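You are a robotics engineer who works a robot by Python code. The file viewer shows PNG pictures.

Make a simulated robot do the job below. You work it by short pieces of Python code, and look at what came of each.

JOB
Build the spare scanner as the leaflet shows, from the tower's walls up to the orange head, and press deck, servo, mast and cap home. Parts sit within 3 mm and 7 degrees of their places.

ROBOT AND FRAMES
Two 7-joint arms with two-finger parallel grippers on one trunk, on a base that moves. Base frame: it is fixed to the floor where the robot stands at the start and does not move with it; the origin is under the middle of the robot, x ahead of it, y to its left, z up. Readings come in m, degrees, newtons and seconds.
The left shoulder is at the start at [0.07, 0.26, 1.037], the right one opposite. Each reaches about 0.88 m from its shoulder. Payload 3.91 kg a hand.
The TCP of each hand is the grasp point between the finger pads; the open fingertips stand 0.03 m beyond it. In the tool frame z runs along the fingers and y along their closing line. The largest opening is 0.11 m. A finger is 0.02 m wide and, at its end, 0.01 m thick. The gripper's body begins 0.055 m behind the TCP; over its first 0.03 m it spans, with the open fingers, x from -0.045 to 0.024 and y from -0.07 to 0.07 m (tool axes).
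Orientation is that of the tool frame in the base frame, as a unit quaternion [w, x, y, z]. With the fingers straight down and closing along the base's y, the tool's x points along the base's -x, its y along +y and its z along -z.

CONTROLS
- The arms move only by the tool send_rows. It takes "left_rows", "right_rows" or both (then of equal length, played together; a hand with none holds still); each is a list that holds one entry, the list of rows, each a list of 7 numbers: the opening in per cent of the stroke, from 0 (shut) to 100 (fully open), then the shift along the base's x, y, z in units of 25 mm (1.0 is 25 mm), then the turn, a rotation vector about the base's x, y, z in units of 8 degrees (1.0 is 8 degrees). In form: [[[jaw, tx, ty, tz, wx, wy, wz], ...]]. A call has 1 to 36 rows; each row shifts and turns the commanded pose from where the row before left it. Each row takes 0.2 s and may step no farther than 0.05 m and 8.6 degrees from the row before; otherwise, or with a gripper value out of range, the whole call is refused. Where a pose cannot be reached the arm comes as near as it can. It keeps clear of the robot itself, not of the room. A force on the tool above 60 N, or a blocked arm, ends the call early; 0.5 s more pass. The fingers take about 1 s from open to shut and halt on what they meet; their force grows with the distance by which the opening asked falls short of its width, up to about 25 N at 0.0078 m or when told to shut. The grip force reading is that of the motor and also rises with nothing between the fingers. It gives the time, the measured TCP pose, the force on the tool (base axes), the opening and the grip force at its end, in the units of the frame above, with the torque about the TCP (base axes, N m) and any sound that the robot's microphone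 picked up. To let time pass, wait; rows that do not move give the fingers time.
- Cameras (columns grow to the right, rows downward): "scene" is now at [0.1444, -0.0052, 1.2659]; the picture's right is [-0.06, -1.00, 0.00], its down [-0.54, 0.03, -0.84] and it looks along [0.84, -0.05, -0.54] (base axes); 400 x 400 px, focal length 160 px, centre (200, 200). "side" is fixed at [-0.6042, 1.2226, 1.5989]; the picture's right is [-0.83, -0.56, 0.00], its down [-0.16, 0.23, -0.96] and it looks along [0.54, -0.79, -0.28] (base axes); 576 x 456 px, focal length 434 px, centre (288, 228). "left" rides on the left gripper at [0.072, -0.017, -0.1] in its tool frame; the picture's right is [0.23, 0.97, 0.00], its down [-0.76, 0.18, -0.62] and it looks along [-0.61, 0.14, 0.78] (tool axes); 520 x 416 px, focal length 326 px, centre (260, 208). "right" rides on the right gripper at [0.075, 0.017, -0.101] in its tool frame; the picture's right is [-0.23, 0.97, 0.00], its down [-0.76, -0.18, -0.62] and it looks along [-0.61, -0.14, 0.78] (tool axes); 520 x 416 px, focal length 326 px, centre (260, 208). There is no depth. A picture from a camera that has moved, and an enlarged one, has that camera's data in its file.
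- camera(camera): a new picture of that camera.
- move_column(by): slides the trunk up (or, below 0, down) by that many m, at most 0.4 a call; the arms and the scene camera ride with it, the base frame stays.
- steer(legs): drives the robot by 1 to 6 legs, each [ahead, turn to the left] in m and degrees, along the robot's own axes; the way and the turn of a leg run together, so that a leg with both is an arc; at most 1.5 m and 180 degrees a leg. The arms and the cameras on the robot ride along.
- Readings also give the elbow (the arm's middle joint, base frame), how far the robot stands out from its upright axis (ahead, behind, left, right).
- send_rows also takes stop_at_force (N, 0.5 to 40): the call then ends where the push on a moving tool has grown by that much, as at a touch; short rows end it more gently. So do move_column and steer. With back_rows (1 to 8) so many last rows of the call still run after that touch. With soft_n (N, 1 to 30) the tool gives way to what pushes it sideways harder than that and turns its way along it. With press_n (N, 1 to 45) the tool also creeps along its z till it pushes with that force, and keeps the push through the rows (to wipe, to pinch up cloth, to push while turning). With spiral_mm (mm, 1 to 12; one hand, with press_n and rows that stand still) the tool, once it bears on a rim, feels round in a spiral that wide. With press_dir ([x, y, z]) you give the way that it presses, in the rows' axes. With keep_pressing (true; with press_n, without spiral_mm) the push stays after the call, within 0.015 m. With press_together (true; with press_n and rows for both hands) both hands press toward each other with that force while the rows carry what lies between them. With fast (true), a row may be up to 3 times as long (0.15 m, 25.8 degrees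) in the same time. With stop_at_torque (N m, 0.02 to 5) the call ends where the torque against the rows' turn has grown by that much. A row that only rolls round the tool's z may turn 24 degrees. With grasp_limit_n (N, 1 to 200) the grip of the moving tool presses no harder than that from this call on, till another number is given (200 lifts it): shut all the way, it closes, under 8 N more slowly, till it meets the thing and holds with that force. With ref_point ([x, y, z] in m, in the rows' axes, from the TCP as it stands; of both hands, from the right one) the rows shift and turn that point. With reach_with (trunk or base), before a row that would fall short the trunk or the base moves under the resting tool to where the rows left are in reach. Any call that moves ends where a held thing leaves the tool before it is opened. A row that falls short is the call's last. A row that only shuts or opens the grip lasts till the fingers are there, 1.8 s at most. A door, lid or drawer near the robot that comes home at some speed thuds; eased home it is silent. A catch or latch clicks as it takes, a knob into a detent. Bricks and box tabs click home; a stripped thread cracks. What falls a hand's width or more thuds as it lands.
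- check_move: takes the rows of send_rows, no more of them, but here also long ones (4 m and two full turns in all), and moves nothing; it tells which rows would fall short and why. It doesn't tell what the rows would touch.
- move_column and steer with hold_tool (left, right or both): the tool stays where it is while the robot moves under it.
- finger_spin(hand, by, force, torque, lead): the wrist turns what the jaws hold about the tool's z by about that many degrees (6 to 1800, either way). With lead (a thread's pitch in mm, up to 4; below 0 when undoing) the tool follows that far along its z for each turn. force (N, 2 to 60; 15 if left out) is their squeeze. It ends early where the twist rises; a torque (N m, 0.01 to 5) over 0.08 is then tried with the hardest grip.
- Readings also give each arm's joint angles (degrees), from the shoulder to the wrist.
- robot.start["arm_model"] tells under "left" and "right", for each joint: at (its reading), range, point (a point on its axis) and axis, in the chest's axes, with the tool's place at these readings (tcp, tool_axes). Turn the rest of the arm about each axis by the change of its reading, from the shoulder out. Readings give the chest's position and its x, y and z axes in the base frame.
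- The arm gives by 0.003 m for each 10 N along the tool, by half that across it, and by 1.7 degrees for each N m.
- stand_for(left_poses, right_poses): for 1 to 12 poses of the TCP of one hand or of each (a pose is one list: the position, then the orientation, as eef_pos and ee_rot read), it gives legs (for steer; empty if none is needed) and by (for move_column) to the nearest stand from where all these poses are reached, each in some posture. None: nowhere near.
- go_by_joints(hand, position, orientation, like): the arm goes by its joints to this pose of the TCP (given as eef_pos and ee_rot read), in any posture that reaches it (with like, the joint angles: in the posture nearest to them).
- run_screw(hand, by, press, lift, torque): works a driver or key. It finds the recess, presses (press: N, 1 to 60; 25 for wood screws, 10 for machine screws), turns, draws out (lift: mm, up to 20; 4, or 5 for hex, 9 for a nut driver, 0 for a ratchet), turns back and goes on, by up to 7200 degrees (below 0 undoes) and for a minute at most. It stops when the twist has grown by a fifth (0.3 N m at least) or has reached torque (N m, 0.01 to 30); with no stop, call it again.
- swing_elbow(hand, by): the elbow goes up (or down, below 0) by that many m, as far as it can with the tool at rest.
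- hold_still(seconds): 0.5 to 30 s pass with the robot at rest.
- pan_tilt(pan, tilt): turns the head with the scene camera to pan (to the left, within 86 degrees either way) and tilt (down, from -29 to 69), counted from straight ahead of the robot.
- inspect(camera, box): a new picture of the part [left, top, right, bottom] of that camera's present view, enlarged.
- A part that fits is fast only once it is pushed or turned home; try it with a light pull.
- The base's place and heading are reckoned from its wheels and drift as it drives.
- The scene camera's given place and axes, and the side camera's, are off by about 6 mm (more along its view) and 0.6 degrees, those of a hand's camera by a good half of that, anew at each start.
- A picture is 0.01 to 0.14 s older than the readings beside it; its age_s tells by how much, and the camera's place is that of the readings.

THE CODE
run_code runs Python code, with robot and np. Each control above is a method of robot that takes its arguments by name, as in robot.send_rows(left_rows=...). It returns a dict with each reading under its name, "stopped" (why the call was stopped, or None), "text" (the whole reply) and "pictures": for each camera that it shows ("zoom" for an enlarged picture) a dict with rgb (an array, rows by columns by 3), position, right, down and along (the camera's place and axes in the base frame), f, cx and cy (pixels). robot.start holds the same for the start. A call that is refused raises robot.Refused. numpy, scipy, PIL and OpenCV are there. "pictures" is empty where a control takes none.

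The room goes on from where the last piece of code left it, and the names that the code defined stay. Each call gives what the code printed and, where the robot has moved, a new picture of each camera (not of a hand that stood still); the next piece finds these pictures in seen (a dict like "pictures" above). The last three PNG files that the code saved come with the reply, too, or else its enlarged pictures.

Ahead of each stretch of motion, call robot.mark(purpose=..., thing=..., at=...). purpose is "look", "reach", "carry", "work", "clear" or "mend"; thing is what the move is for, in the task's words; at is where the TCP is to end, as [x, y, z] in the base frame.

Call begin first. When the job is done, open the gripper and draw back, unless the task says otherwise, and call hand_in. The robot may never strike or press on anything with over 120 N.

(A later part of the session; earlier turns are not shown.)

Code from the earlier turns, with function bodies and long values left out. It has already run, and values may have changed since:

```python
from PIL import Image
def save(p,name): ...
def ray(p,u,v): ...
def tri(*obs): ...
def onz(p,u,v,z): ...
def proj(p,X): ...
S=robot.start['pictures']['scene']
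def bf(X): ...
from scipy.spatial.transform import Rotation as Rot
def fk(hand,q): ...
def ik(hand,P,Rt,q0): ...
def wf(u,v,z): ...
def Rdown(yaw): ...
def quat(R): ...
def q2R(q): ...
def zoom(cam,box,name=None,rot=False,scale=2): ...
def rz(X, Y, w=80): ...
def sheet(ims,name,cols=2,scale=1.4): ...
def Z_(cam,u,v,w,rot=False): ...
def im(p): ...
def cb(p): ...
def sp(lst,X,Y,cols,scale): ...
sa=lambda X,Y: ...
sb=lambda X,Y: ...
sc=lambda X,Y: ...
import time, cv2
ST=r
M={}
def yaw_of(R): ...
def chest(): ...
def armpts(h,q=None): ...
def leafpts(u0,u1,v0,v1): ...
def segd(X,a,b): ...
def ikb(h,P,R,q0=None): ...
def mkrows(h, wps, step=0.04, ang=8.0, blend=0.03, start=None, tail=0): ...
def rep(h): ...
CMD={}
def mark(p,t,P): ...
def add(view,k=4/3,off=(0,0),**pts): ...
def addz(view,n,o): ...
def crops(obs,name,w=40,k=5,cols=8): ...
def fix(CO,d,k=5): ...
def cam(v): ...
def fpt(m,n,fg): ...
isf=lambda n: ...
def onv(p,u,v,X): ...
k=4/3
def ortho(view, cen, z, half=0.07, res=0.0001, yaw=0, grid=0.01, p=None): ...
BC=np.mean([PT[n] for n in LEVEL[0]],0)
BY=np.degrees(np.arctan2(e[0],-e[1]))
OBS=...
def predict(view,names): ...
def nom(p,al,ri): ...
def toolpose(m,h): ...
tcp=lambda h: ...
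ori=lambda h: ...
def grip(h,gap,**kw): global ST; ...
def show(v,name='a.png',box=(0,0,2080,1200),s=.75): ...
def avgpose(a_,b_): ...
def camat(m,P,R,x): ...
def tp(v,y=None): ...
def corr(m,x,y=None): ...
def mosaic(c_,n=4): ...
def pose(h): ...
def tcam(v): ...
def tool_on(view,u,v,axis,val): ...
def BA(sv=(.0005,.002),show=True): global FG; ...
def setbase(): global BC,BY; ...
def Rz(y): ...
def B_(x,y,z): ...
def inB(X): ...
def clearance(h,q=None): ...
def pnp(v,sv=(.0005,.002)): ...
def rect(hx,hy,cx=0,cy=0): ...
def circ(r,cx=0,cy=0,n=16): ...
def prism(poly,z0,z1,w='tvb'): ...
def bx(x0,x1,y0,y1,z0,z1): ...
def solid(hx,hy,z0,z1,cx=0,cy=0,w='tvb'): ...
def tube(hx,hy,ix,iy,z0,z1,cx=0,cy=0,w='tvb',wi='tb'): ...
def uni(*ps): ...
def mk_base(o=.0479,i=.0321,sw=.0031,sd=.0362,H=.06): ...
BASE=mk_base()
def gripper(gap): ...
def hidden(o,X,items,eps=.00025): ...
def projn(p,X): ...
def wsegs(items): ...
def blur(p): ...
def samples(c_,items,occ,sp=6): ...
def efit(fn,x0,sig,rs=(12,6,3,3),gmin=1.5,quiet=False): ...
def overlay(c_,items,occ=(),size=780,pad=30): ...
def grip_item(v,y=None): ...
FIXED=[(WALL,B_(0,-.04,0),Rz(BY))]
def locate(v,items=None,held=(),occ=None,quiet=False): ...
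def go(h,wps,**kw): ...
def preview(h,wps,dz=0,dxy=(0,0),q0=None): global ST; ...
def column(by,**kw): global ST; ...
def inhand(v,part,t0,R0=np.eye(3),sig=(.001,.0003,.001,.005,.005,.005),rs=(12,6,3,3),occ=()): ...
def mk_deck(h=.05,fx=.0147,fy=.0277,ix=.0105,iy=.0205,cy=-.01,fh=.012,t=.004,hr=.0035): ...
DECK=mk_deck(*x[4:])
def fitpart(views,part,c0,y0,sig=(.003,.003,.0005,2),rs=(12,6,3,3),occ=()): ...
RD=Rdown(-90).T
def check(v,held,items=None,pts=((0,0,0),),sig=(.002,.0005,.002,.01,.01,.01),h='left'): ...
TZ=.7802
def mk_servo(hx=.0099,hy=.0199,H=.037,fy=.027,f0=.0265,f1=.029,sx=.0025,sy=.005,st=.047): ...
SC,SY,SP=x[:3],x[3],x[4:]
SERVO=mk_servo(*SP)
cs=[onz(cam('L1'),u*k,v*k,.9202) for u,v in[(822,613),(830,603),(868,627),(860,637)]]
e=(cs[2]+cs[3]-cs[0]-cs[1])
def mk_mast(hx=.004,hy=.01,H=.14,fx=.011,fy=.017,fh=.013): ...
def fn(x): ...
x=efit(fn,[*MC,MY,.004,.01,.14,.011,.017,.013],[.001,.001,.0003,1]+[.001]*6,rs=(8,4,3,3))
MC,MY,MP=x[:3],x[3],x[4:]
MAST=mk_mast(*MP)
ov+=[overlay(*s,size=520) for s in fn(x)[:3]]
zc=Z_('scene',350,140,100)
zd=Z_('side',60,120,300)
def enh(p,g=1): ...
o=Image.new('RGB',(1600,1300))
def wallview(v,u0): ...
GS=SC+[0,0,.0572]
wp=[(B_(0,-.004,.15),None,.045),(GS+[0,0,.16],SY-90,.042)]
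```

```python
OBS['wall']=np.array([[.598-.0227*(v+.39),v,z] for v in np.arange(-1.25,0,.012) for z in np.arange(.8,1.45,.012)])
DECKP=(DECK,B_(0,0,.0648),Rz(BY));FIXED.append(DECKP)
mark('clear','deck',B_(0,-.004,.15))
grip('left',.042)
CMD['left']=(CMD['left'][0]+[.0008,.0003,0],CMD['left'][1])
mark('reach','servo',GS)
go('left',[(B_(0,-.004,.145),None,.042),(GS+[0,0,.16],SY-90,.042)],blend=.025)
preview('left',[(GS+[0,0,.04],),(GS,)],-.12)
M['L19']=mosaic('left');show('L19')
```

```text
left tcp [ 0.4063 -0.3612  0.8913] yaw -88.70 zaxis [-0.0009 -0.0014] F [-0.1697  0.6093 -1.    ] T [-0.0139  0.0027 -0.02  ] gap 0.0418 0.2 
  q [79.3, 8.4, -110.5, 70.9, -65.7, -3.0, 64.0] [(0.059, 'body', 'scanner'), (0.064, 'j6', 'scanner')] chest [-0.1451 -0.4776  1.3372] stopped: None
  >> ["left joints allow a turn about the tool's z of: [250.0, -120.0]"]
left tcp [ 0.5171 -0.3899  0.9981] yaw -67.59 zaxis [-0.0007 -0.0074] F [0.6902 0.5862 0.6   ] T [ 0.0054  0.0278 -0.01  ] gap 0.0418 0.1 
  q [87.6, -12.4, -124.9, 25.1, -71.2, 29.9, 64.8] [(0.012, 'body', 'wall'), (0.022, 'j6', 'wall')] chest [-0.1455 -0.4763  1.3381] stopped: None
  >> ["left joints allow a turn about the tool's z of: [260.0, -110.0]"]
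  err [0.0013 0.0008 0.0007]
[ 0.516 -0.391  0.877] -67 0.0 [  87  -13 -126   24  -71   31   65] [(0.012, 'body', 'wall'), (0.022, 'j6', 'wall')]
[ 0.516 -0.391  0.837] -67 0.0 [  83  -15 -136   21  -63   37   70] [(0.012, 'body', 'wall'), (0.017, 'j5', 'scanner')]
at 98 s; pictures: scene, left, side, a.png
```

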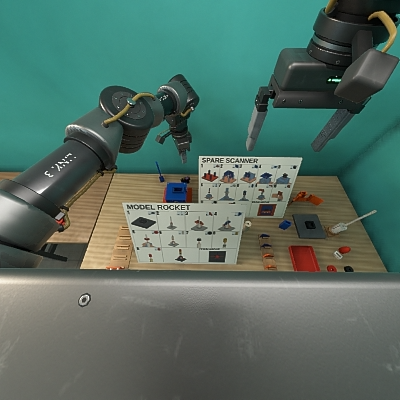

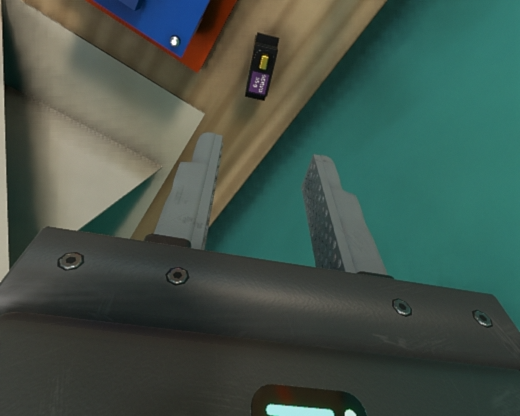

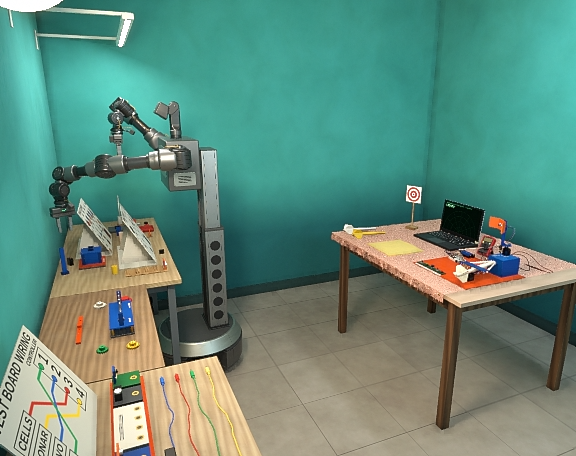

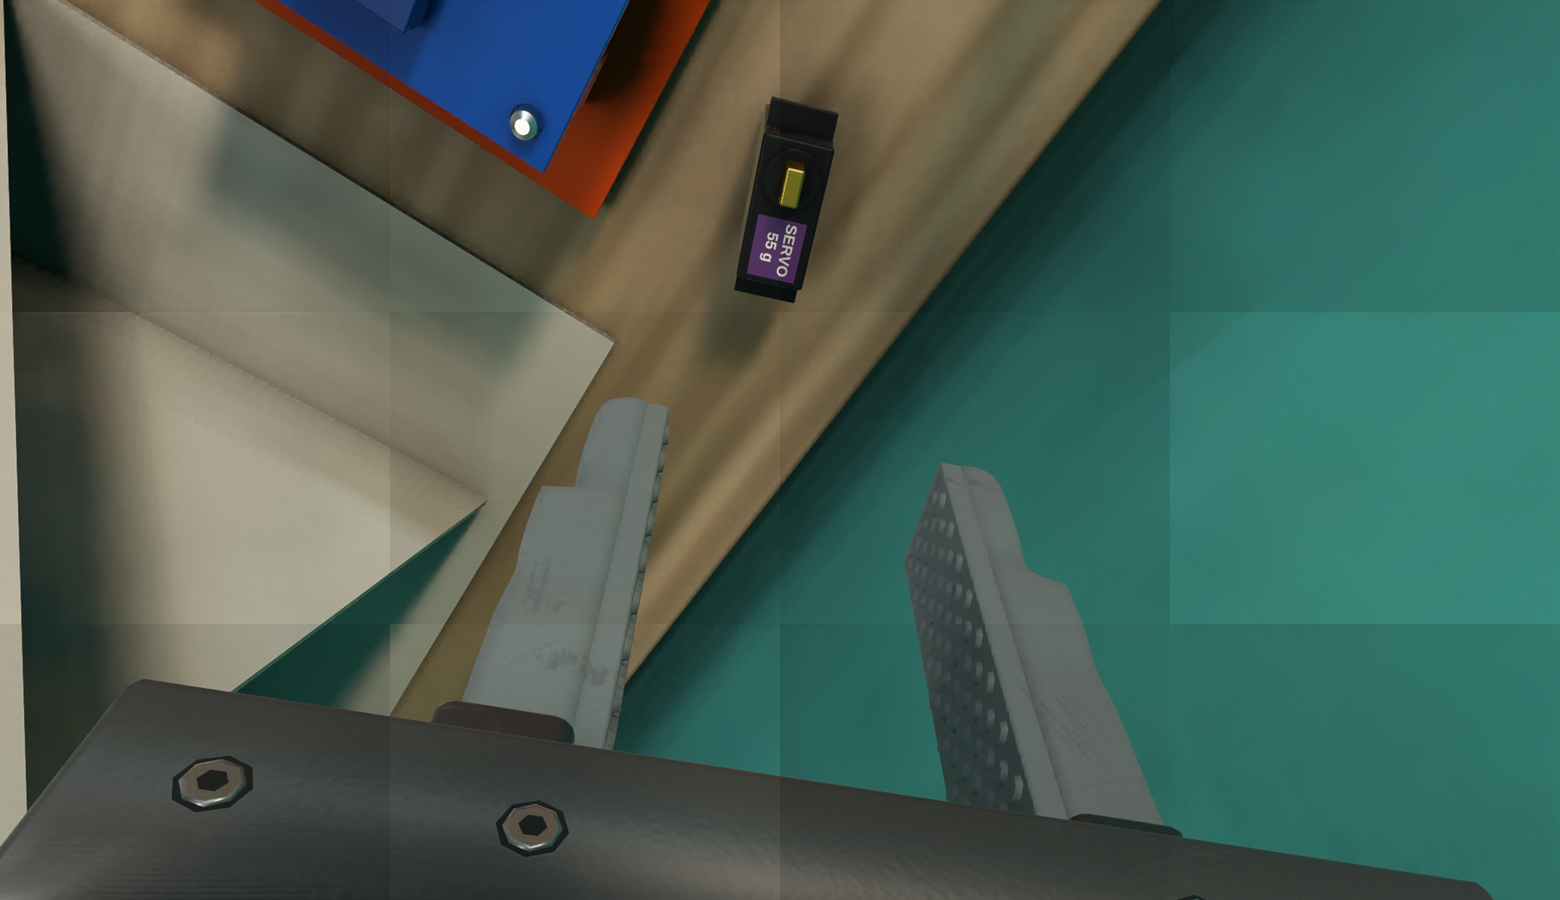

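```python
def clear_all(h,dz=0,q=None,n=5):
    global ST
    keep=ST;ST=dict(ST);ST['chest position']=np.array(ST['chest position'])+[0,0,dz];ko=dict(OBS);out=[]
    try:
        for o in ko:
            OBS.clear();OBS[o]=ko[o];out+=clearance(h,q)
    finally: ST=keep;OBS.clear();OBS.update(ko)
    return sorted(out)[:n]
print(clear_all('left',-.13),clear_all('left',-.16),clear_all('right',-.13))
assert clear_all('left',-.13)[0][0]>.008
column(-.13,stop_at_force=8)
M['L20']=mosaic('left')
S2,SY2,sc_=fitpart(['L20'],SERVO,SC,SY);print(S2-SC,SY2-SY,tcp('left')-GS)
go('left',[(GS,)],step=.01,check=True)
sheet([overlay(*sc_[0])],'a.png',cols=1,scale=1)
```

```text
[(0.012, 'body', 'wall'), (0.022, 'j6', 'wall'), (0.038, 'j6', 'scanner'), (0.042, 'j5', 'scanner'), (0.076, 'upper', 'rocket')] [(0.012, 'body', 'wall'), (0.022, 'j6', 'wall'), (0.028, 'j5', 'scanner'), (0.03, 'fore', 'scanner'), (0.046, 'upper', 'rocket')] [(0.225, 'body', 'rocket'), (0.231, 'flange', 'rocket'), (0.303, 'body', 'scanner'), (0.328, 'flange', 'scanner'), (0.333, 'j6', 'wall')]
left err [0.0017 0.0002 0.0015]
right err [-0.0004  0.0003  0.0002]
[-0.1455 -0.4786  1.2077] None
n [381] med res 0.32 x [ 0.51604 -0.39144  0.7807  22.58566] sd [0.00005 0.00007 0.00019 0.10675]
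[ 0.0002 -0.0007  0.0005] -0.11161626506236644 [0.0017 0.0002 0.0315]
5 every row is in reach
at 106 s; pictures: scene, right, left, side, a.png
```

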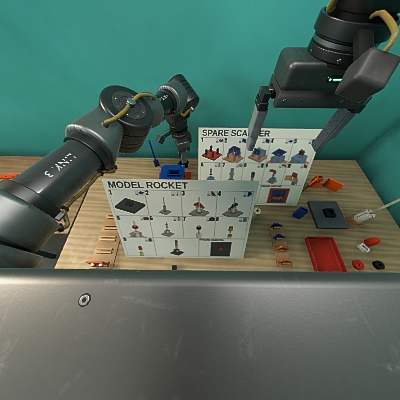

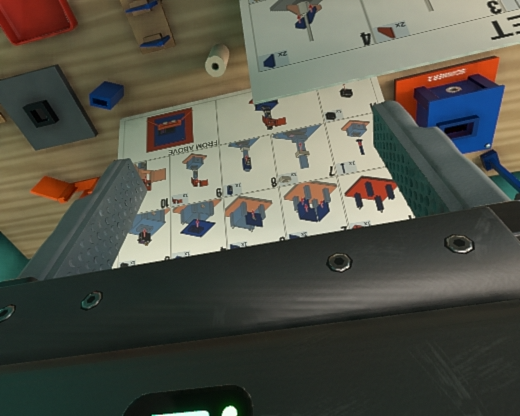

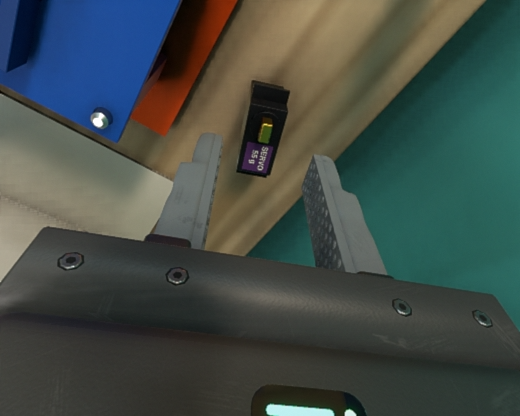

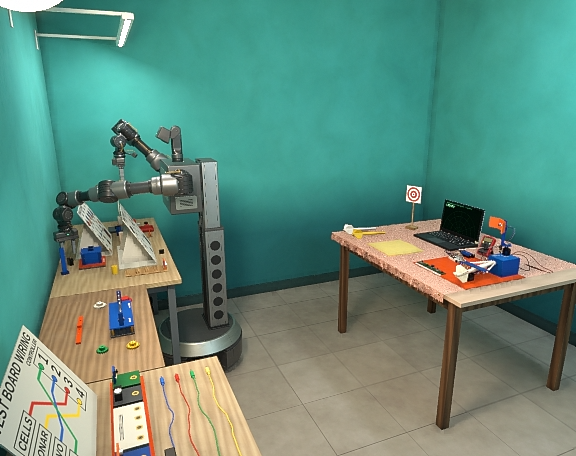

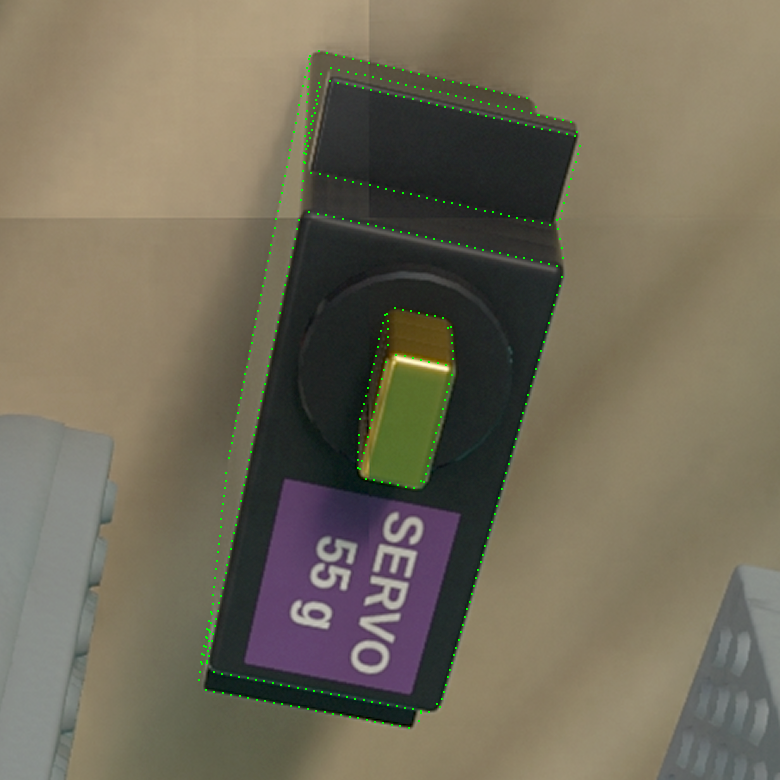

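```python
M['R2']=mosaic('right')
CMD['left']=(CMD['left'][0]+[.0013,.0007,.0003],CMD['left'][1])
go('left',[(GS,)],step=.01)
grip('left',0)
assert .017<ST['left_finger_gap']<.021
mark('carry','servo',B_(0,-.01,.107))
go('left',[(GS+[-.002,0,.095],),((.46,-.375,.955),-80),(B_(0,-.01,.16),BY-90),(B_(0,-.01,.148),)],step=.03,blend=.015)
go('left',[(B_(0,-.01,.139),)],step=.006)
DECKS=uni(DECK);TOWER=[(BASE,BC,Rz(BY)),DECKP];FIXED=FIXED[:4]
hS,P,R=check('L21',(SERVO,np.array([0,0,.058]),RD),items=TOWER,pts=([0,.02,0],[0,-.02,0]))
```

```text
left tcp [ 0.5151 -0.392   0.8386] yaw -67.56 zaxis [-0.0001 -0.0049] F [ 0.3336 -0.1369  0.4   ] T [-0.0083 -0.0056  0.02  ] gap 0.0418 0.1 
  q [85.5, -12.9, -130.5, 25.8, -65.5, 32.7, 69.1] [(0.012, 'body', 'wall'), (0.023, 'j5', 'scanner')] chest [-0.1451 -0.4768  1.2051] stopped: None
  >> ["left joints allow a turn about the tool's z of: [260.0, -110.0]"]
  err [-0.0007 -0.0013  0.0012]
left tcp [ 0.5155 -0.3912  0.8391] yaw -67.13 zaxis [-0.0007 -0.0058] F [-0.5842  0.3297 -0.3   ] T [0.0359 0.0363 0.    ] gap 0.0193 25.3 
  q [85.4, -12.8, -130.2, 25.8, -65.8, 32.5, 69.3] [(0.013, 'body', 'wall'), (0.023, 'j5', 'scanner')] chest [-0.1452 -0.4767  1.2051] stopped: None
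  >> ["left joints allow a turn about the tool's z of: [260.0, -110.0]"]
left tcp [ 0.4068 -0.3683  0.9448] yaw -88.72 zaxis [0.0016 0.0004] F [ 0.2468  0.5283 -0.2   ] T [0.022  0.0389 0.02  ] gap 0.0193 25.2 
  q [103.8, 9.8, -114.1, 88.1, -68.8, 14.1, 78.4] [(0.054, 'body', 'scanner'), (0.069, 'flange', 'scanner')] chest [-0.1447 -0.477   1.2051] stopped: None
  >> ["left joints allow a turn about the tool's z of: [260.0, -100.0]"]
  err [ 0.0003 -0.0016  0.0017]
left tcp [ 0.4073 -0.3671  0.9355] yaw -88.71 zaxis [0.0016 0.0005] F [-0.6421  0.7731 -0.9   ] T [-0.0027 -0.0139 -0.01  ] gap 0.0193 24.6 
  q [102.8, 9.9, -114.4, 87.8, -68.3, 13.3, 78.1] [(0.056, 'body', 'scanner'), (0.069, 'flange', 'scanner')] chest [-0.145  -0.4767  1.2051] stopped: None
  >> ["left joints allow a turn about the tool's z of: [260.0, -100.0]"]
  err [ 0.0008 -0.0003  0.0014]
n [231] med res 0.32 x [-0.00192  0.00014  0.00165  0.00244 -0.02441  0.00356] sd [0.00012 0.00006 0.00018 0.0017  0.00229 0.00241]
in hand [-0.0019  0.0001  0.0596] [ 0.1396 -1.3989  0.2039]
n [524] med res 0.44 x [-0.00014  0.00024 -0.00076  0.00116  0.00277 -0.00058] sd [0.00008 0.00009 0.00009 0.00121 0.00086 0.00068]
tcp [ 0.4072 -0.3668  0.9347] inB [ 0.0006 -0.0101  0.1397] yaw-BY -90.04 z [-0.0012  0.0017] P-cmd [ 0.6207 -0.1091  0.6632]
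part inB [array([0.0008, 0.0081, 0.0796]), array([ 0.0006, -0.0319,  0.0805])] rot [-1.3026  0.2041 -0.2441]
at 112 s; pictures: scene, left, side, a.png
```

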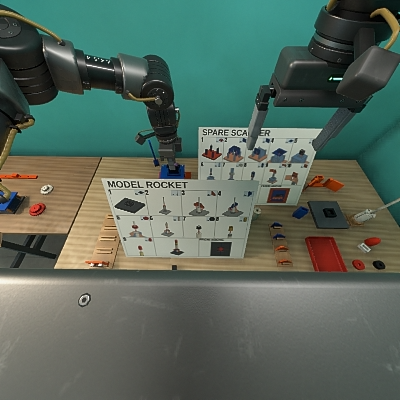

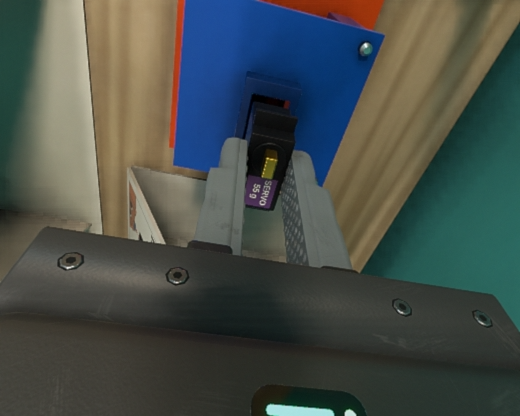

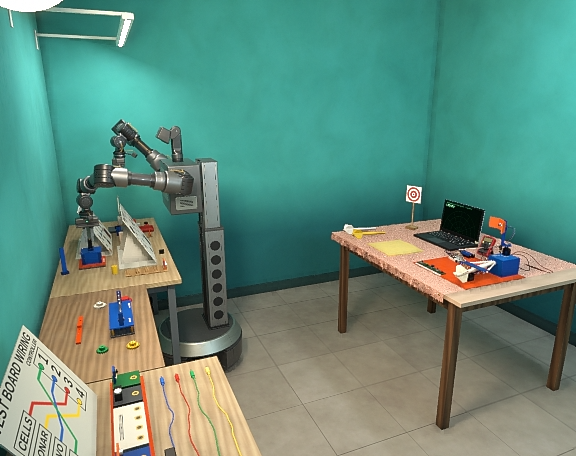

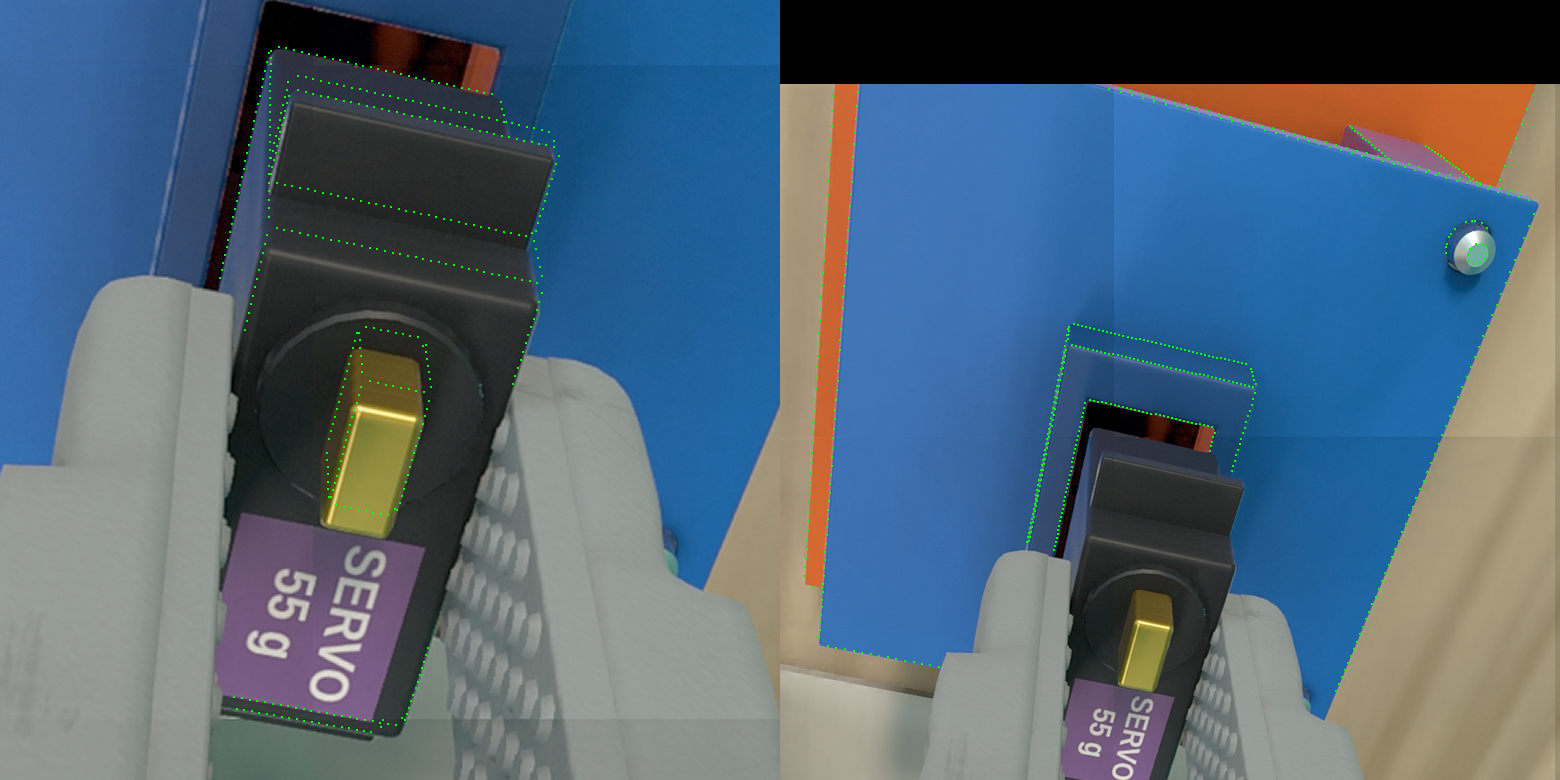

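```python
def score(c_,items,occ):
    S,I,Tt,uv=samples(c_,items,occ);d=projn(c_,S[I,1])-projn(c_,S[I,0]);d/=np.linalg.norm(d,axis=1)[:,None];n=np.stack([-d[:,1],d[:,0]],-1)
    q=uv[:,None]+np.array([-1.5,1.5])[None,:,None]*n[:,None]-.5;g=cv2.remap(blur(c_),q[...,0].astype('f4'),q[...,1].astype('f4'),cv2.INTER_LINEAR)
    return np.minimum(np.linalg.norm(g[:,0]-g[:,1],axis=-1),25).mean()
_efit=efit
def inhand(v,part,t0,R0=np.eye(3),sig=(.001,.0003,.001,.005,.005,.005),rs=(10,5,3,3),occ=(),starts=(-.003,-.0015,0,.0015,.003)):
    c_=tcam(v);g=(gripper(M[v]['gap']),np.zeros(3),np.eye(3));best=[]
    for dx in starts:
        t1=t0+[dx,0,0];fn=lambda x:[(c_,[(part,t1+x[:3],Rot.from_rotvec(x[3:]).as_matrix()@R0)],[g]+list(occ))]
        x=efit(fn,np.zeros(6),sig,rs,quiet=True);it=fn(x)[0];best.append((score(*it),it,x))
    s,it,x=max(best,key=lambda b_:b_[0]);print('in hand',it[1][0][1],np.degrees(x[3:]),[round(float(b_[0]),1) for b_ in best]);return it[1][0],it
hS,it=inhand('L21',SERVO,np.array([-.001,0,.058]),RD,sig=(.002,.0005,.002,.01,.01,.01))
P,R=tp('L21');print([inB(P+R@(hS[1]+hS[2]@p)) for p in([0,.02,0],[0,-.02,0])],np.degrees(Rot.from_matrix(Rz(BY).T@R@hS[2]).as_rotvec()))
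sheet([overlay(*it)],'a.png',cols=1,scale=1)
```

```text
in hand [-0.001   0.      0.0577] [-0.3327  0.432   0.0621] [10.8, 22.2, 22.1, 12.1, 12.5]
[array([0.0006, 0.0089, 0.0822]), array([ 0.0005, -0.0311,  0.0818])] [ 0.5281 -0.269  -0.1037]
at 112 s; pictures: a.png
```

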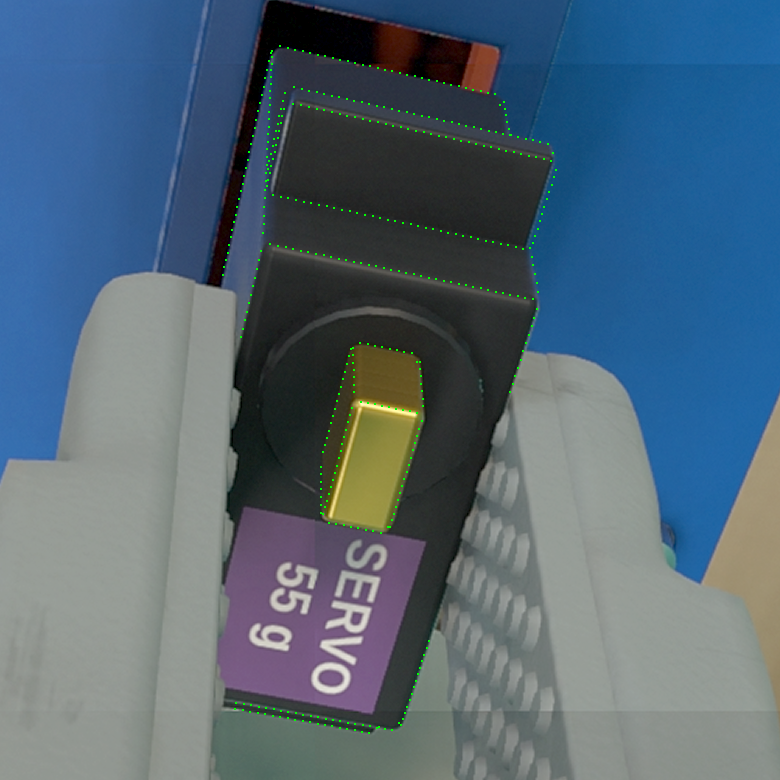

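```python
P0=CMD['left'][0]+Rz(BY)@[-.0005,.0011,0]
go('left',[(P0+[0,0,-.002],),(P0+[0,0,-.0355],)],step=.003,blend=0,stop_at_force=10)
hS,P,R=check('L22',hS,items=TOWER,pts=([0,.02,0],[0,-.02,0]))
```

```text
left tcp [ 0.406  -0.3657  0.9042] yaw -88.75 zaxis [ 0.0019 -0.0007] F [2.8824 0.3762 0.3   ] T [-0.0363  0.0359 -0.02  ] gap 0.0193 25.1 
  q [99.3, 9.9, -115.3, 86.7, -66.7, 10.4, 77.3] [(0.057, 'body', 'scanner'), (0.066, 'flange', 'scanner')] chest [-0.1448 -0.4767  1.205 ] stopped: stopped in row 13 (left hand): the force on the tool changed by as much as was asked; the commanded pose now lies on the row's line, as far along as the tool got
  >> ["left joints allow a turn about the tool's z of: [260.0, -100.0]", 'heard: snap', "stopped in row 13 (left hand): the force on the tool changed by as much as was asked; the commanded pose now lies on the row's line, as far along as the tool got"]
  err [-0.     -0.0001  0.0056]
  (CMD z reset)
in hand [-0.001  -0.0002  0.0575] [0.435  0.0013 0.1276] [13.7, 16.0, 17.7, 13.2, 11.2]
n [532] med res 0.44 x [ 0.00065  0.00046 -0.00118  0.00109  0.00405  0.00068] sd [0.00005 0.00004 0.00006 0.00086 0.00075 0.00053]
tcp [ 0.4066 -0.3653  0.903 ] inB [ 0.0001 -0.0086  0.1079] yaw-BY -90.01 z [-0.0021  0.0004] P-cmd [ 0.6223  0.3587 -1.1762]
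part inB [array([-0.0002,  0.0105,  0.0506]), array([-0.0003, -0.0295,  0.0502])] rot [ 0.4585  0.2227 -0.1993]
at 116 s; pictures: scene, left, side, a.png
```

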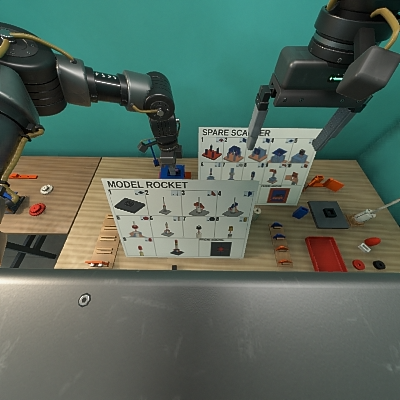

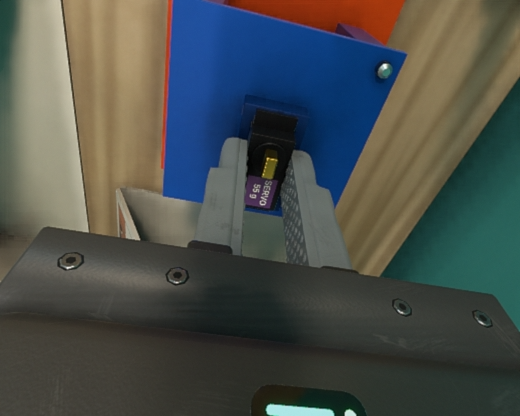

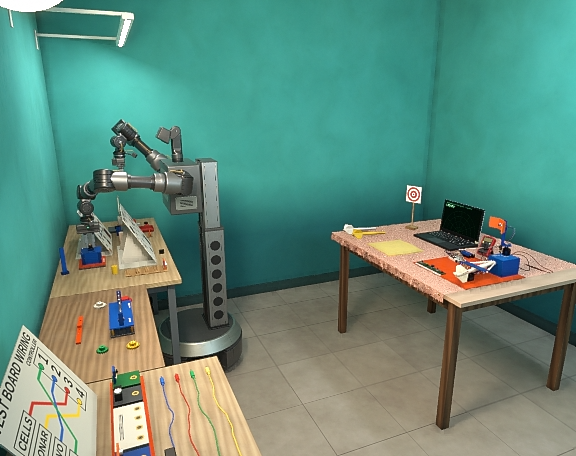

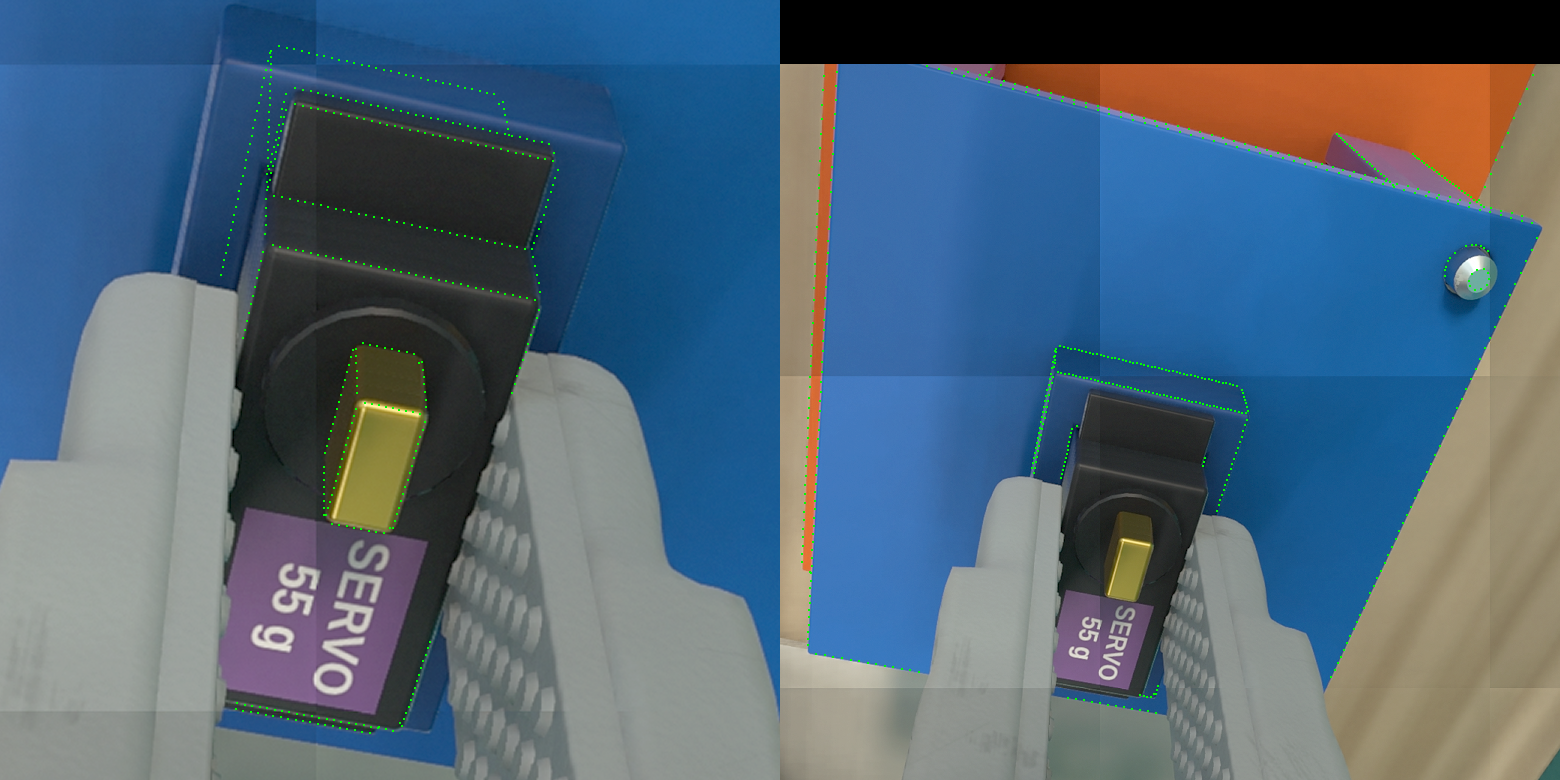

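```python
mark('work','servo',tcp('left'))
P0=CMD['left'][0].copy()
go('left',[(P0+[0,0,-.006],)],step=.002,tail=2)
go('left',[(P0+[0,0,.0016],)],step=.003,tail=3)
def Rlean(yaw,th): return Rdown(yaw)@Rot.from_euler('y',th,degrees=True).as_matrix()  # th>0: wrist leans away from the camera side
print(Rlean(-180,30)[:,2])
for y,t_ in((MY-90,-10),(MY-270,25)):
    Rg=Rlean(y,t_);Rp=Rlean(y-(MY-90)+BY,t_);GM=MC+[0,0,.105]-Rg[:,2]*.012;PM=B_(0,0,.089+.105)-Rp[:,2]*.012
    wp=[(B_(0,-.01,.16),),((.47,-.29,.985),Rlean((y-89)/2,t_/2)),(GM+[0,0,.075],Rg),(GM,),(GM+[-.005,0,.12],),(PM+[0,0,.03],Rp),(PM,)]
    go('left',wp,step=.05,ang=8.5,check=True);preview('left',wp)
```

```text
left tcp [ 0.406  -0.3658  0.9041] yaw -88.74 zaxis [ 0.0022 -0.0001] F [ 2.3385  3.5073 11.6   ] T [ 0.0187  0.1332 -0.05  ] gap 0.0193 25.1 
  q [99.2, 9.7, -115.3, 86.3, -66.8, 10.5, 77.1] [(0.056, 'body', 'scanner'), (0.064, 'flange', 'scanner')] chest [-0.1459 -0.4774  1.2052] stopped: None
  >> ["left joints allow a turn about the tool's z of: [260.0, -100.0]"]
  err [-0.0001 -0.0001  0.006 ]
left tcp [ 0.406  -0.3657  0.9041] yaw -88.74 zaxis [ 0.0019 -0.0004] F [ 2.0996  1.5368 -3.9   ] T [-0.0551 -0.0613 -0.04  ] gap 0.0193 24.6 
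  q [99.3, 9.9, -115.2, 86.7, -66.9, 10.3, 77.3] [(0.056, 'body', 'scanner'), (0.064, 'flange', 'scanner')] chest [-0.1439 -0.4782  1.2052] stopped: None
  >> ["left joints allow a turn about the tool's z of: [260.0, -100.0]"]
  err [-0.     -0.0001 -0.0016]
[ 0.5    0.    -0.866]
23 every row is in reach
[ 0.407 -0.367  0.955] -89 0.0 [ 105   11 -113   89  -70   15   78] [(0.056, 'body', 'scanner'), (0.073, 'flange', 'scanner')]
[ 0.47  -0.29   0.985] -33 0.0 [ 103   19 -108   78  -75   13  116] [(0.06, 'body', 'wall'), (0.079, 'j6', 'wall')]
[ 0.529 -0.254  0.972] 24 0.0 [  99   15 -106   60  -79    5  158] [(0.013, 'body', 'wall'), (0.036, 'j6', 'wall')]
[ 0.529 -0.254  0.897] 24 0.0 [  92   14 -108   58  -73    1  158] [(0.012, 'body', 'wall'), (0.036, 'j6', 'wall')]
[ 0.524 -0.254  1.017] 24 0.0 [ 103   15 -104   61  -83    7  159] [(0.017, 'body', 'wall'), (0.041, 'j6', 'wall')]
[ 0.404 -0.357  1.031] 1 0.31 [106  16 -98  97 -83   6 171] [(0.075, 'body', 'scanner'), (0.084, 'cam', 'rocket')]
[ 0.404 -0.357  1.001] 1 0.28 [102  16 -97  97 -83   2 171] [(0.06, 'body', 'scanner'), (0.061, 'cam', 'rocket')]
19 every row is in reach
[ 0.407 -0.367  0.955] -89 0.0 [ 105   11 -113   89  -70   15   78] [(0.056, 'body', 'scanner'), (0.073, 'flange', 'scanner')]
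[ 0.47  -0.29   0.985] -123 0.0 [ 112    8 -127   81  -68   17   36] [(0.071, 'body', 'wall'), (0.084, 'cam', 'wall')]
[ 0.526 -0.256  0.971] -156 0.0 [ 113   11 -136   83  -53    2    5] [(0.024, 'cam', 'wall'), (0.048, 'body', 'wall')]
[ 0.526 -0.256  0.896] -156 0.0 [ 105   10 -138   80  -49   -4    5] [(0.024, 'cam', 'wall'), (0.048, 'body', 'wall')]
[ 0.521 -0.256  1.016] -156 0.0 [ 118   12 -135   86  -56    5    5] [(0.029, 'cam', 'wall'), (0.053, 'body', 'wall')]
[ 0.401 -0.357  1.03 ] -179 0.0 [ 125   10 -127  114  -54   -4   10] [(0.092, 'body', 'scanner'), (0.096, 'body', 'rocket')]
[ 0.401 -0.357  1.   ] -179 0.0 [ 121    9 -128  114  -53   -8   10] [(0.079, 'body', 'scanner'), (0.084, 'body', 'rocket')]
at 119 s; pictures: scene, side
```

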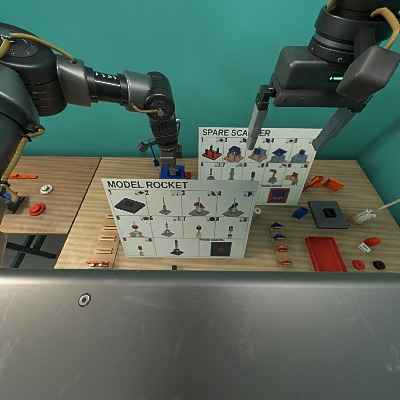

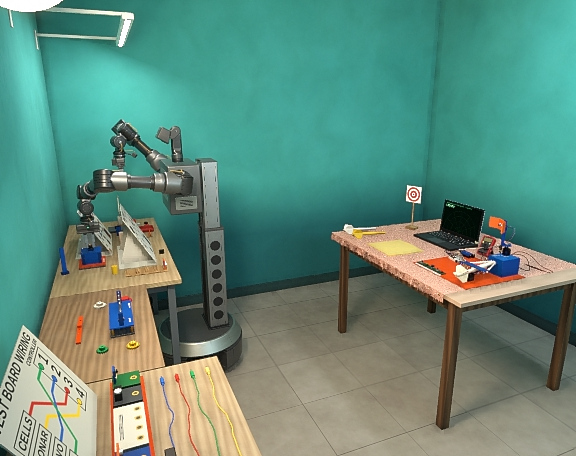

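```python
SERVOP=(SERVO,B_(0,-.0098,.0501),Rz(BY))
Rg=Rlean(MY-90,-12);Rp=Rlean(BY-90,-12);GM=MC+[0,0,.093]-Rg[:,2]*.012;PM=B_(0,0,.089+.093)-Rp[:,2]*.012
wp=[(B_(0,-.009,.16),None,.04),((.47,-.30,.985),Rlean(-25,-7)),(GM+[-.005,-.002,.105],Rg,.034),(GM+[0,0,.078],)]
rest=[(GM,),(GM+[-.005,0,.12],),((.45,-.32,1.03),Rlean(-45,-12)),(PM+[0,0,.03],Rp),(PM,)]
go('left',wp+rest,step=.05,ang=8.5,check=True);preview('left',wp+rest)
mark('clear','servo',B_(0,-.009,.16))
grip('left',.036)
mark('reach','mast',GM)
go('left',wp,blend=.02)
M['L23']=mosaic('left')
M2,MY2,sc_=fitpart(['L23'],MAST,MC,MY);print(M2-MC,MY2-MY)
sheet([overlay(*sc_[0])],'a.png',cols=1,scale=1)
```

```text
34 every row is in reach
[ 0.407 -0.366  0.955] -89 0.0 [ 105   11 -113   89  -70   15   78] [(0.057, 'body', 'scanner'), (0.074, 'flange', 'scanner')]
[ 0.47  -0.3    0.985] -25 0.0 [ 103   19 -106   80  -75   10  126] [(0.067, 'body', 'wall'), (0.087, 'j6', 'wall')]
[ 0.524 -0.257  0.99 ] 24 0.0 [ 101   16 -105   65  -80    3  162] [(0.02, 'body', 'wall'), (0.048, 'j6', 'wall')]
[ 0.529 -0.255  0.963] 24 0.0 [  98   16 -106   63  -77    2  161] [(0.015, 'body', 'wall'), (0.043, 'j6', 'wall')]
[ 0.529 -0.255  0.885] 24 0.0 [  91   15 -108   60  -71   -2  160] [(0.015, 'body', 'wall'), (0.043, 'j6', 'wall')]
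[ 0.524 -0.255  1.005] 24 0.0 [ 102   16 -105   65  -81    4  162] [(0.02, 'body', 'wall'), (0.048, 'j6', 'wall')]
[ 0.45 -0.32  1.03] -45 0.0 [ 107   23 -103   90  -72   11  113] [(0.082, 'body', 'wall'), (0.101, 'body', 'scanner')]
[ 0.406 -0.354  1.019] -89 0.0 [ 108   21 -106   94  -68   19   76] [(0.09, 'body', 'scanner'), (0.112, 'body', 'rocket')]
[ 0.406 -0.354  0.989] -89 0.0 [ 105   21 -107   94  -66   16   76] [(0.082, 'body', 'scanner'), (0.109, 'body', 'rocket')]
left tcp [ 0.4057 -0.3657  0.904 ] yaw -88.69 zaxis [ 0.0023 -0.0001] F [-0.8021 -0.4204 -0.5   ] T [-0.0083 -0.0056  0.    ] gap 0.0364 0.0 
  q [99.3, 9.9, -115.1, 86.8, -66.9, 10.3, 77.4] [(0.055, 'body', 'scanner'), (0.064, 'flange', 'scanner')] chest [-0.1448 -0.4783  1.2068] stopped: None
  >> ["left joints allow a turn about the tool's z of: [260.0, -100.0]"]
left tcp [ 0.527  -0.256   0.9617] yaw 23.85 zaxis [0.1922 0.0827] F [-0.5264 -0.1138  0.2   ] T [0.0249 0.0168 0.    ] gap 0.0343 0.1 
  q [100.1, 14.9, -110.7, 64.5, -74.0, 5.0, 163.2] [(0.016, 'body', 'wall'), (0.044, 'j6', 'wall')] chest [-0.145  -0.4783  1.2067] stopped: None
  >> ["left joints allow a turn about the tool's z of: [350.0, -10.0]"]
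  err [-0.0017 -0.0015 -0.0014]
n [365] med res 0.60 x [  0.53066  -0.25428   0.78029 112.85898] sd [0.0001  0.00007 0.00026 0.18059]
[-0.0003 -0.0008 -0.0001] -0.8849434572938719
at 124 s; pictures: scene, left, side, a.png
```

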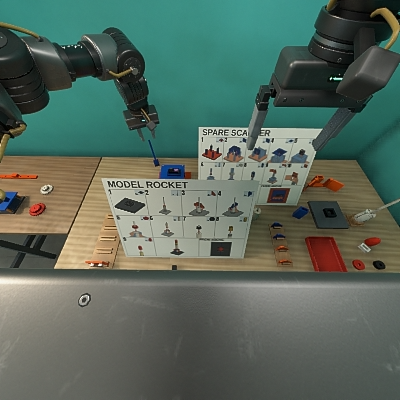

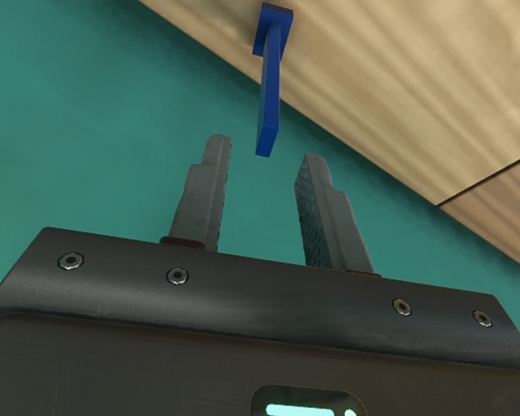

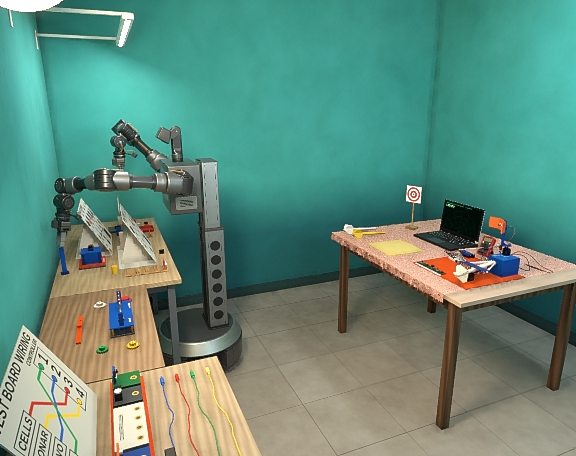

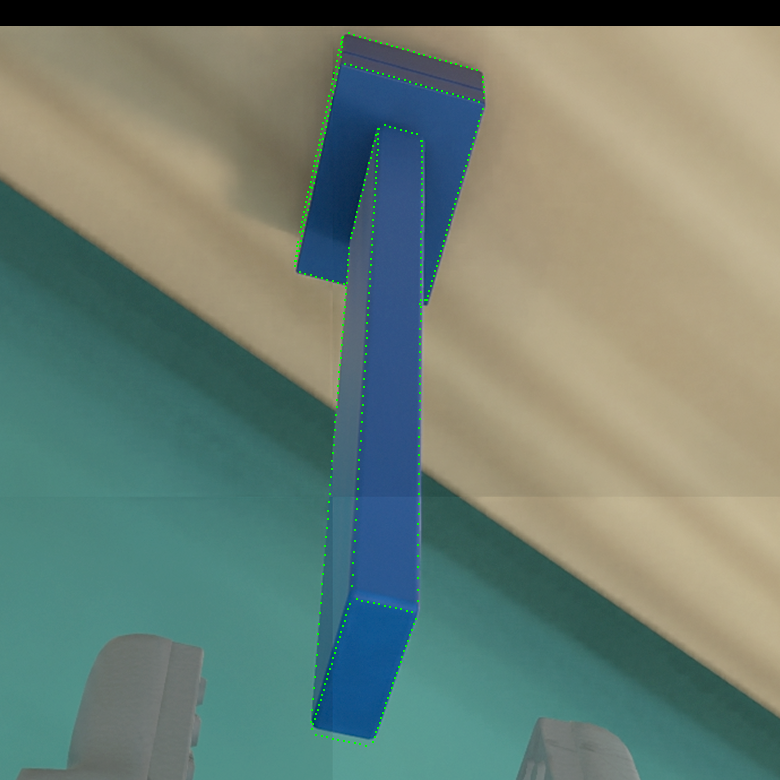

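```python
CMD['left']=(CMD['left'][0]+[-.0013,-.0007,-.001],CMD['left'][1])
MY=113.1;Rg=Rlean(MY-90,-12)
go('left',[(GM,Rg,.024)],step=.02)
M['L24']=mosaic('left')
def fn(x): return [(cam(v),[(mk_mast(*x[4:10]),x[:3]+(x[10:13] if v=='L23' else 0),Rot.from_rotvec([x[13],x[14],0]).as_matrix()@Rz(x[3]))],[grip_item(v)]) for v in('L24','L23')]
x=efit(fn,[*MC,MY,*MP,0,-.0005,0,0,0],[.001,.001,.0005,1]+[.0005]*6+[.001]*3+[.002]*2,rs=(14,8,4,3,3))
MP=x[4:10];MAST=mk_mast(*MP);P,R=tp('L24');it=fn(x)[0][1][0];hM0=(MAST,R.T@(it[1]-P),R.T@it[2]);print(hM0[1],hM0[1]+hM0[2]@[0,0,.093])
sheet([overlay(*s) for s in fn(x)],'a.png',scale=1)
```

```text
left tcp [ 0.529  -0.2538  0.8853] yaw 23.11 zaxis [0.1917 0.0786] F [-0.4204  0.8021  0.8   ] T [-0.0054 -0.0278  0.03  ] gap 0.0252 0.1 
  q [92.9, 14.1, -113.7, 61.2, -67.0, 2.1, 161.4] [(0.015, 'body', 'wall'), (0.042, 'j6', 'wall')] chest [-0.145  -0.4783  1.2068] stopped: None
  >> ["left joints allow a turn about the tool's z of: [350.0, -20.0]"]
  err [0.0003 0.0007 0.0001]
n [389, 415] med res 0.42 x [  0.53193  -0.2545    0.78014 113.43455   0.0039    0.00975   0.13941
   0.01187   0.01687   0.01334  -0.00099   0.00051  -0.00085   0.0006
  -0.0005 ] sd [0.00021 0.00014 0.00044 0.10528 0.00002 0.0001  0.00038 0.00004 0.00007
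 0.00015 0.00018 0.00013 0.00058 0.00101 0.00146]
[ 0.0194 -0.0015  0.1034] [ 0.0002 -0.0018  0.0124]
at 125 s; pictures: scene, left, side, a.png
```

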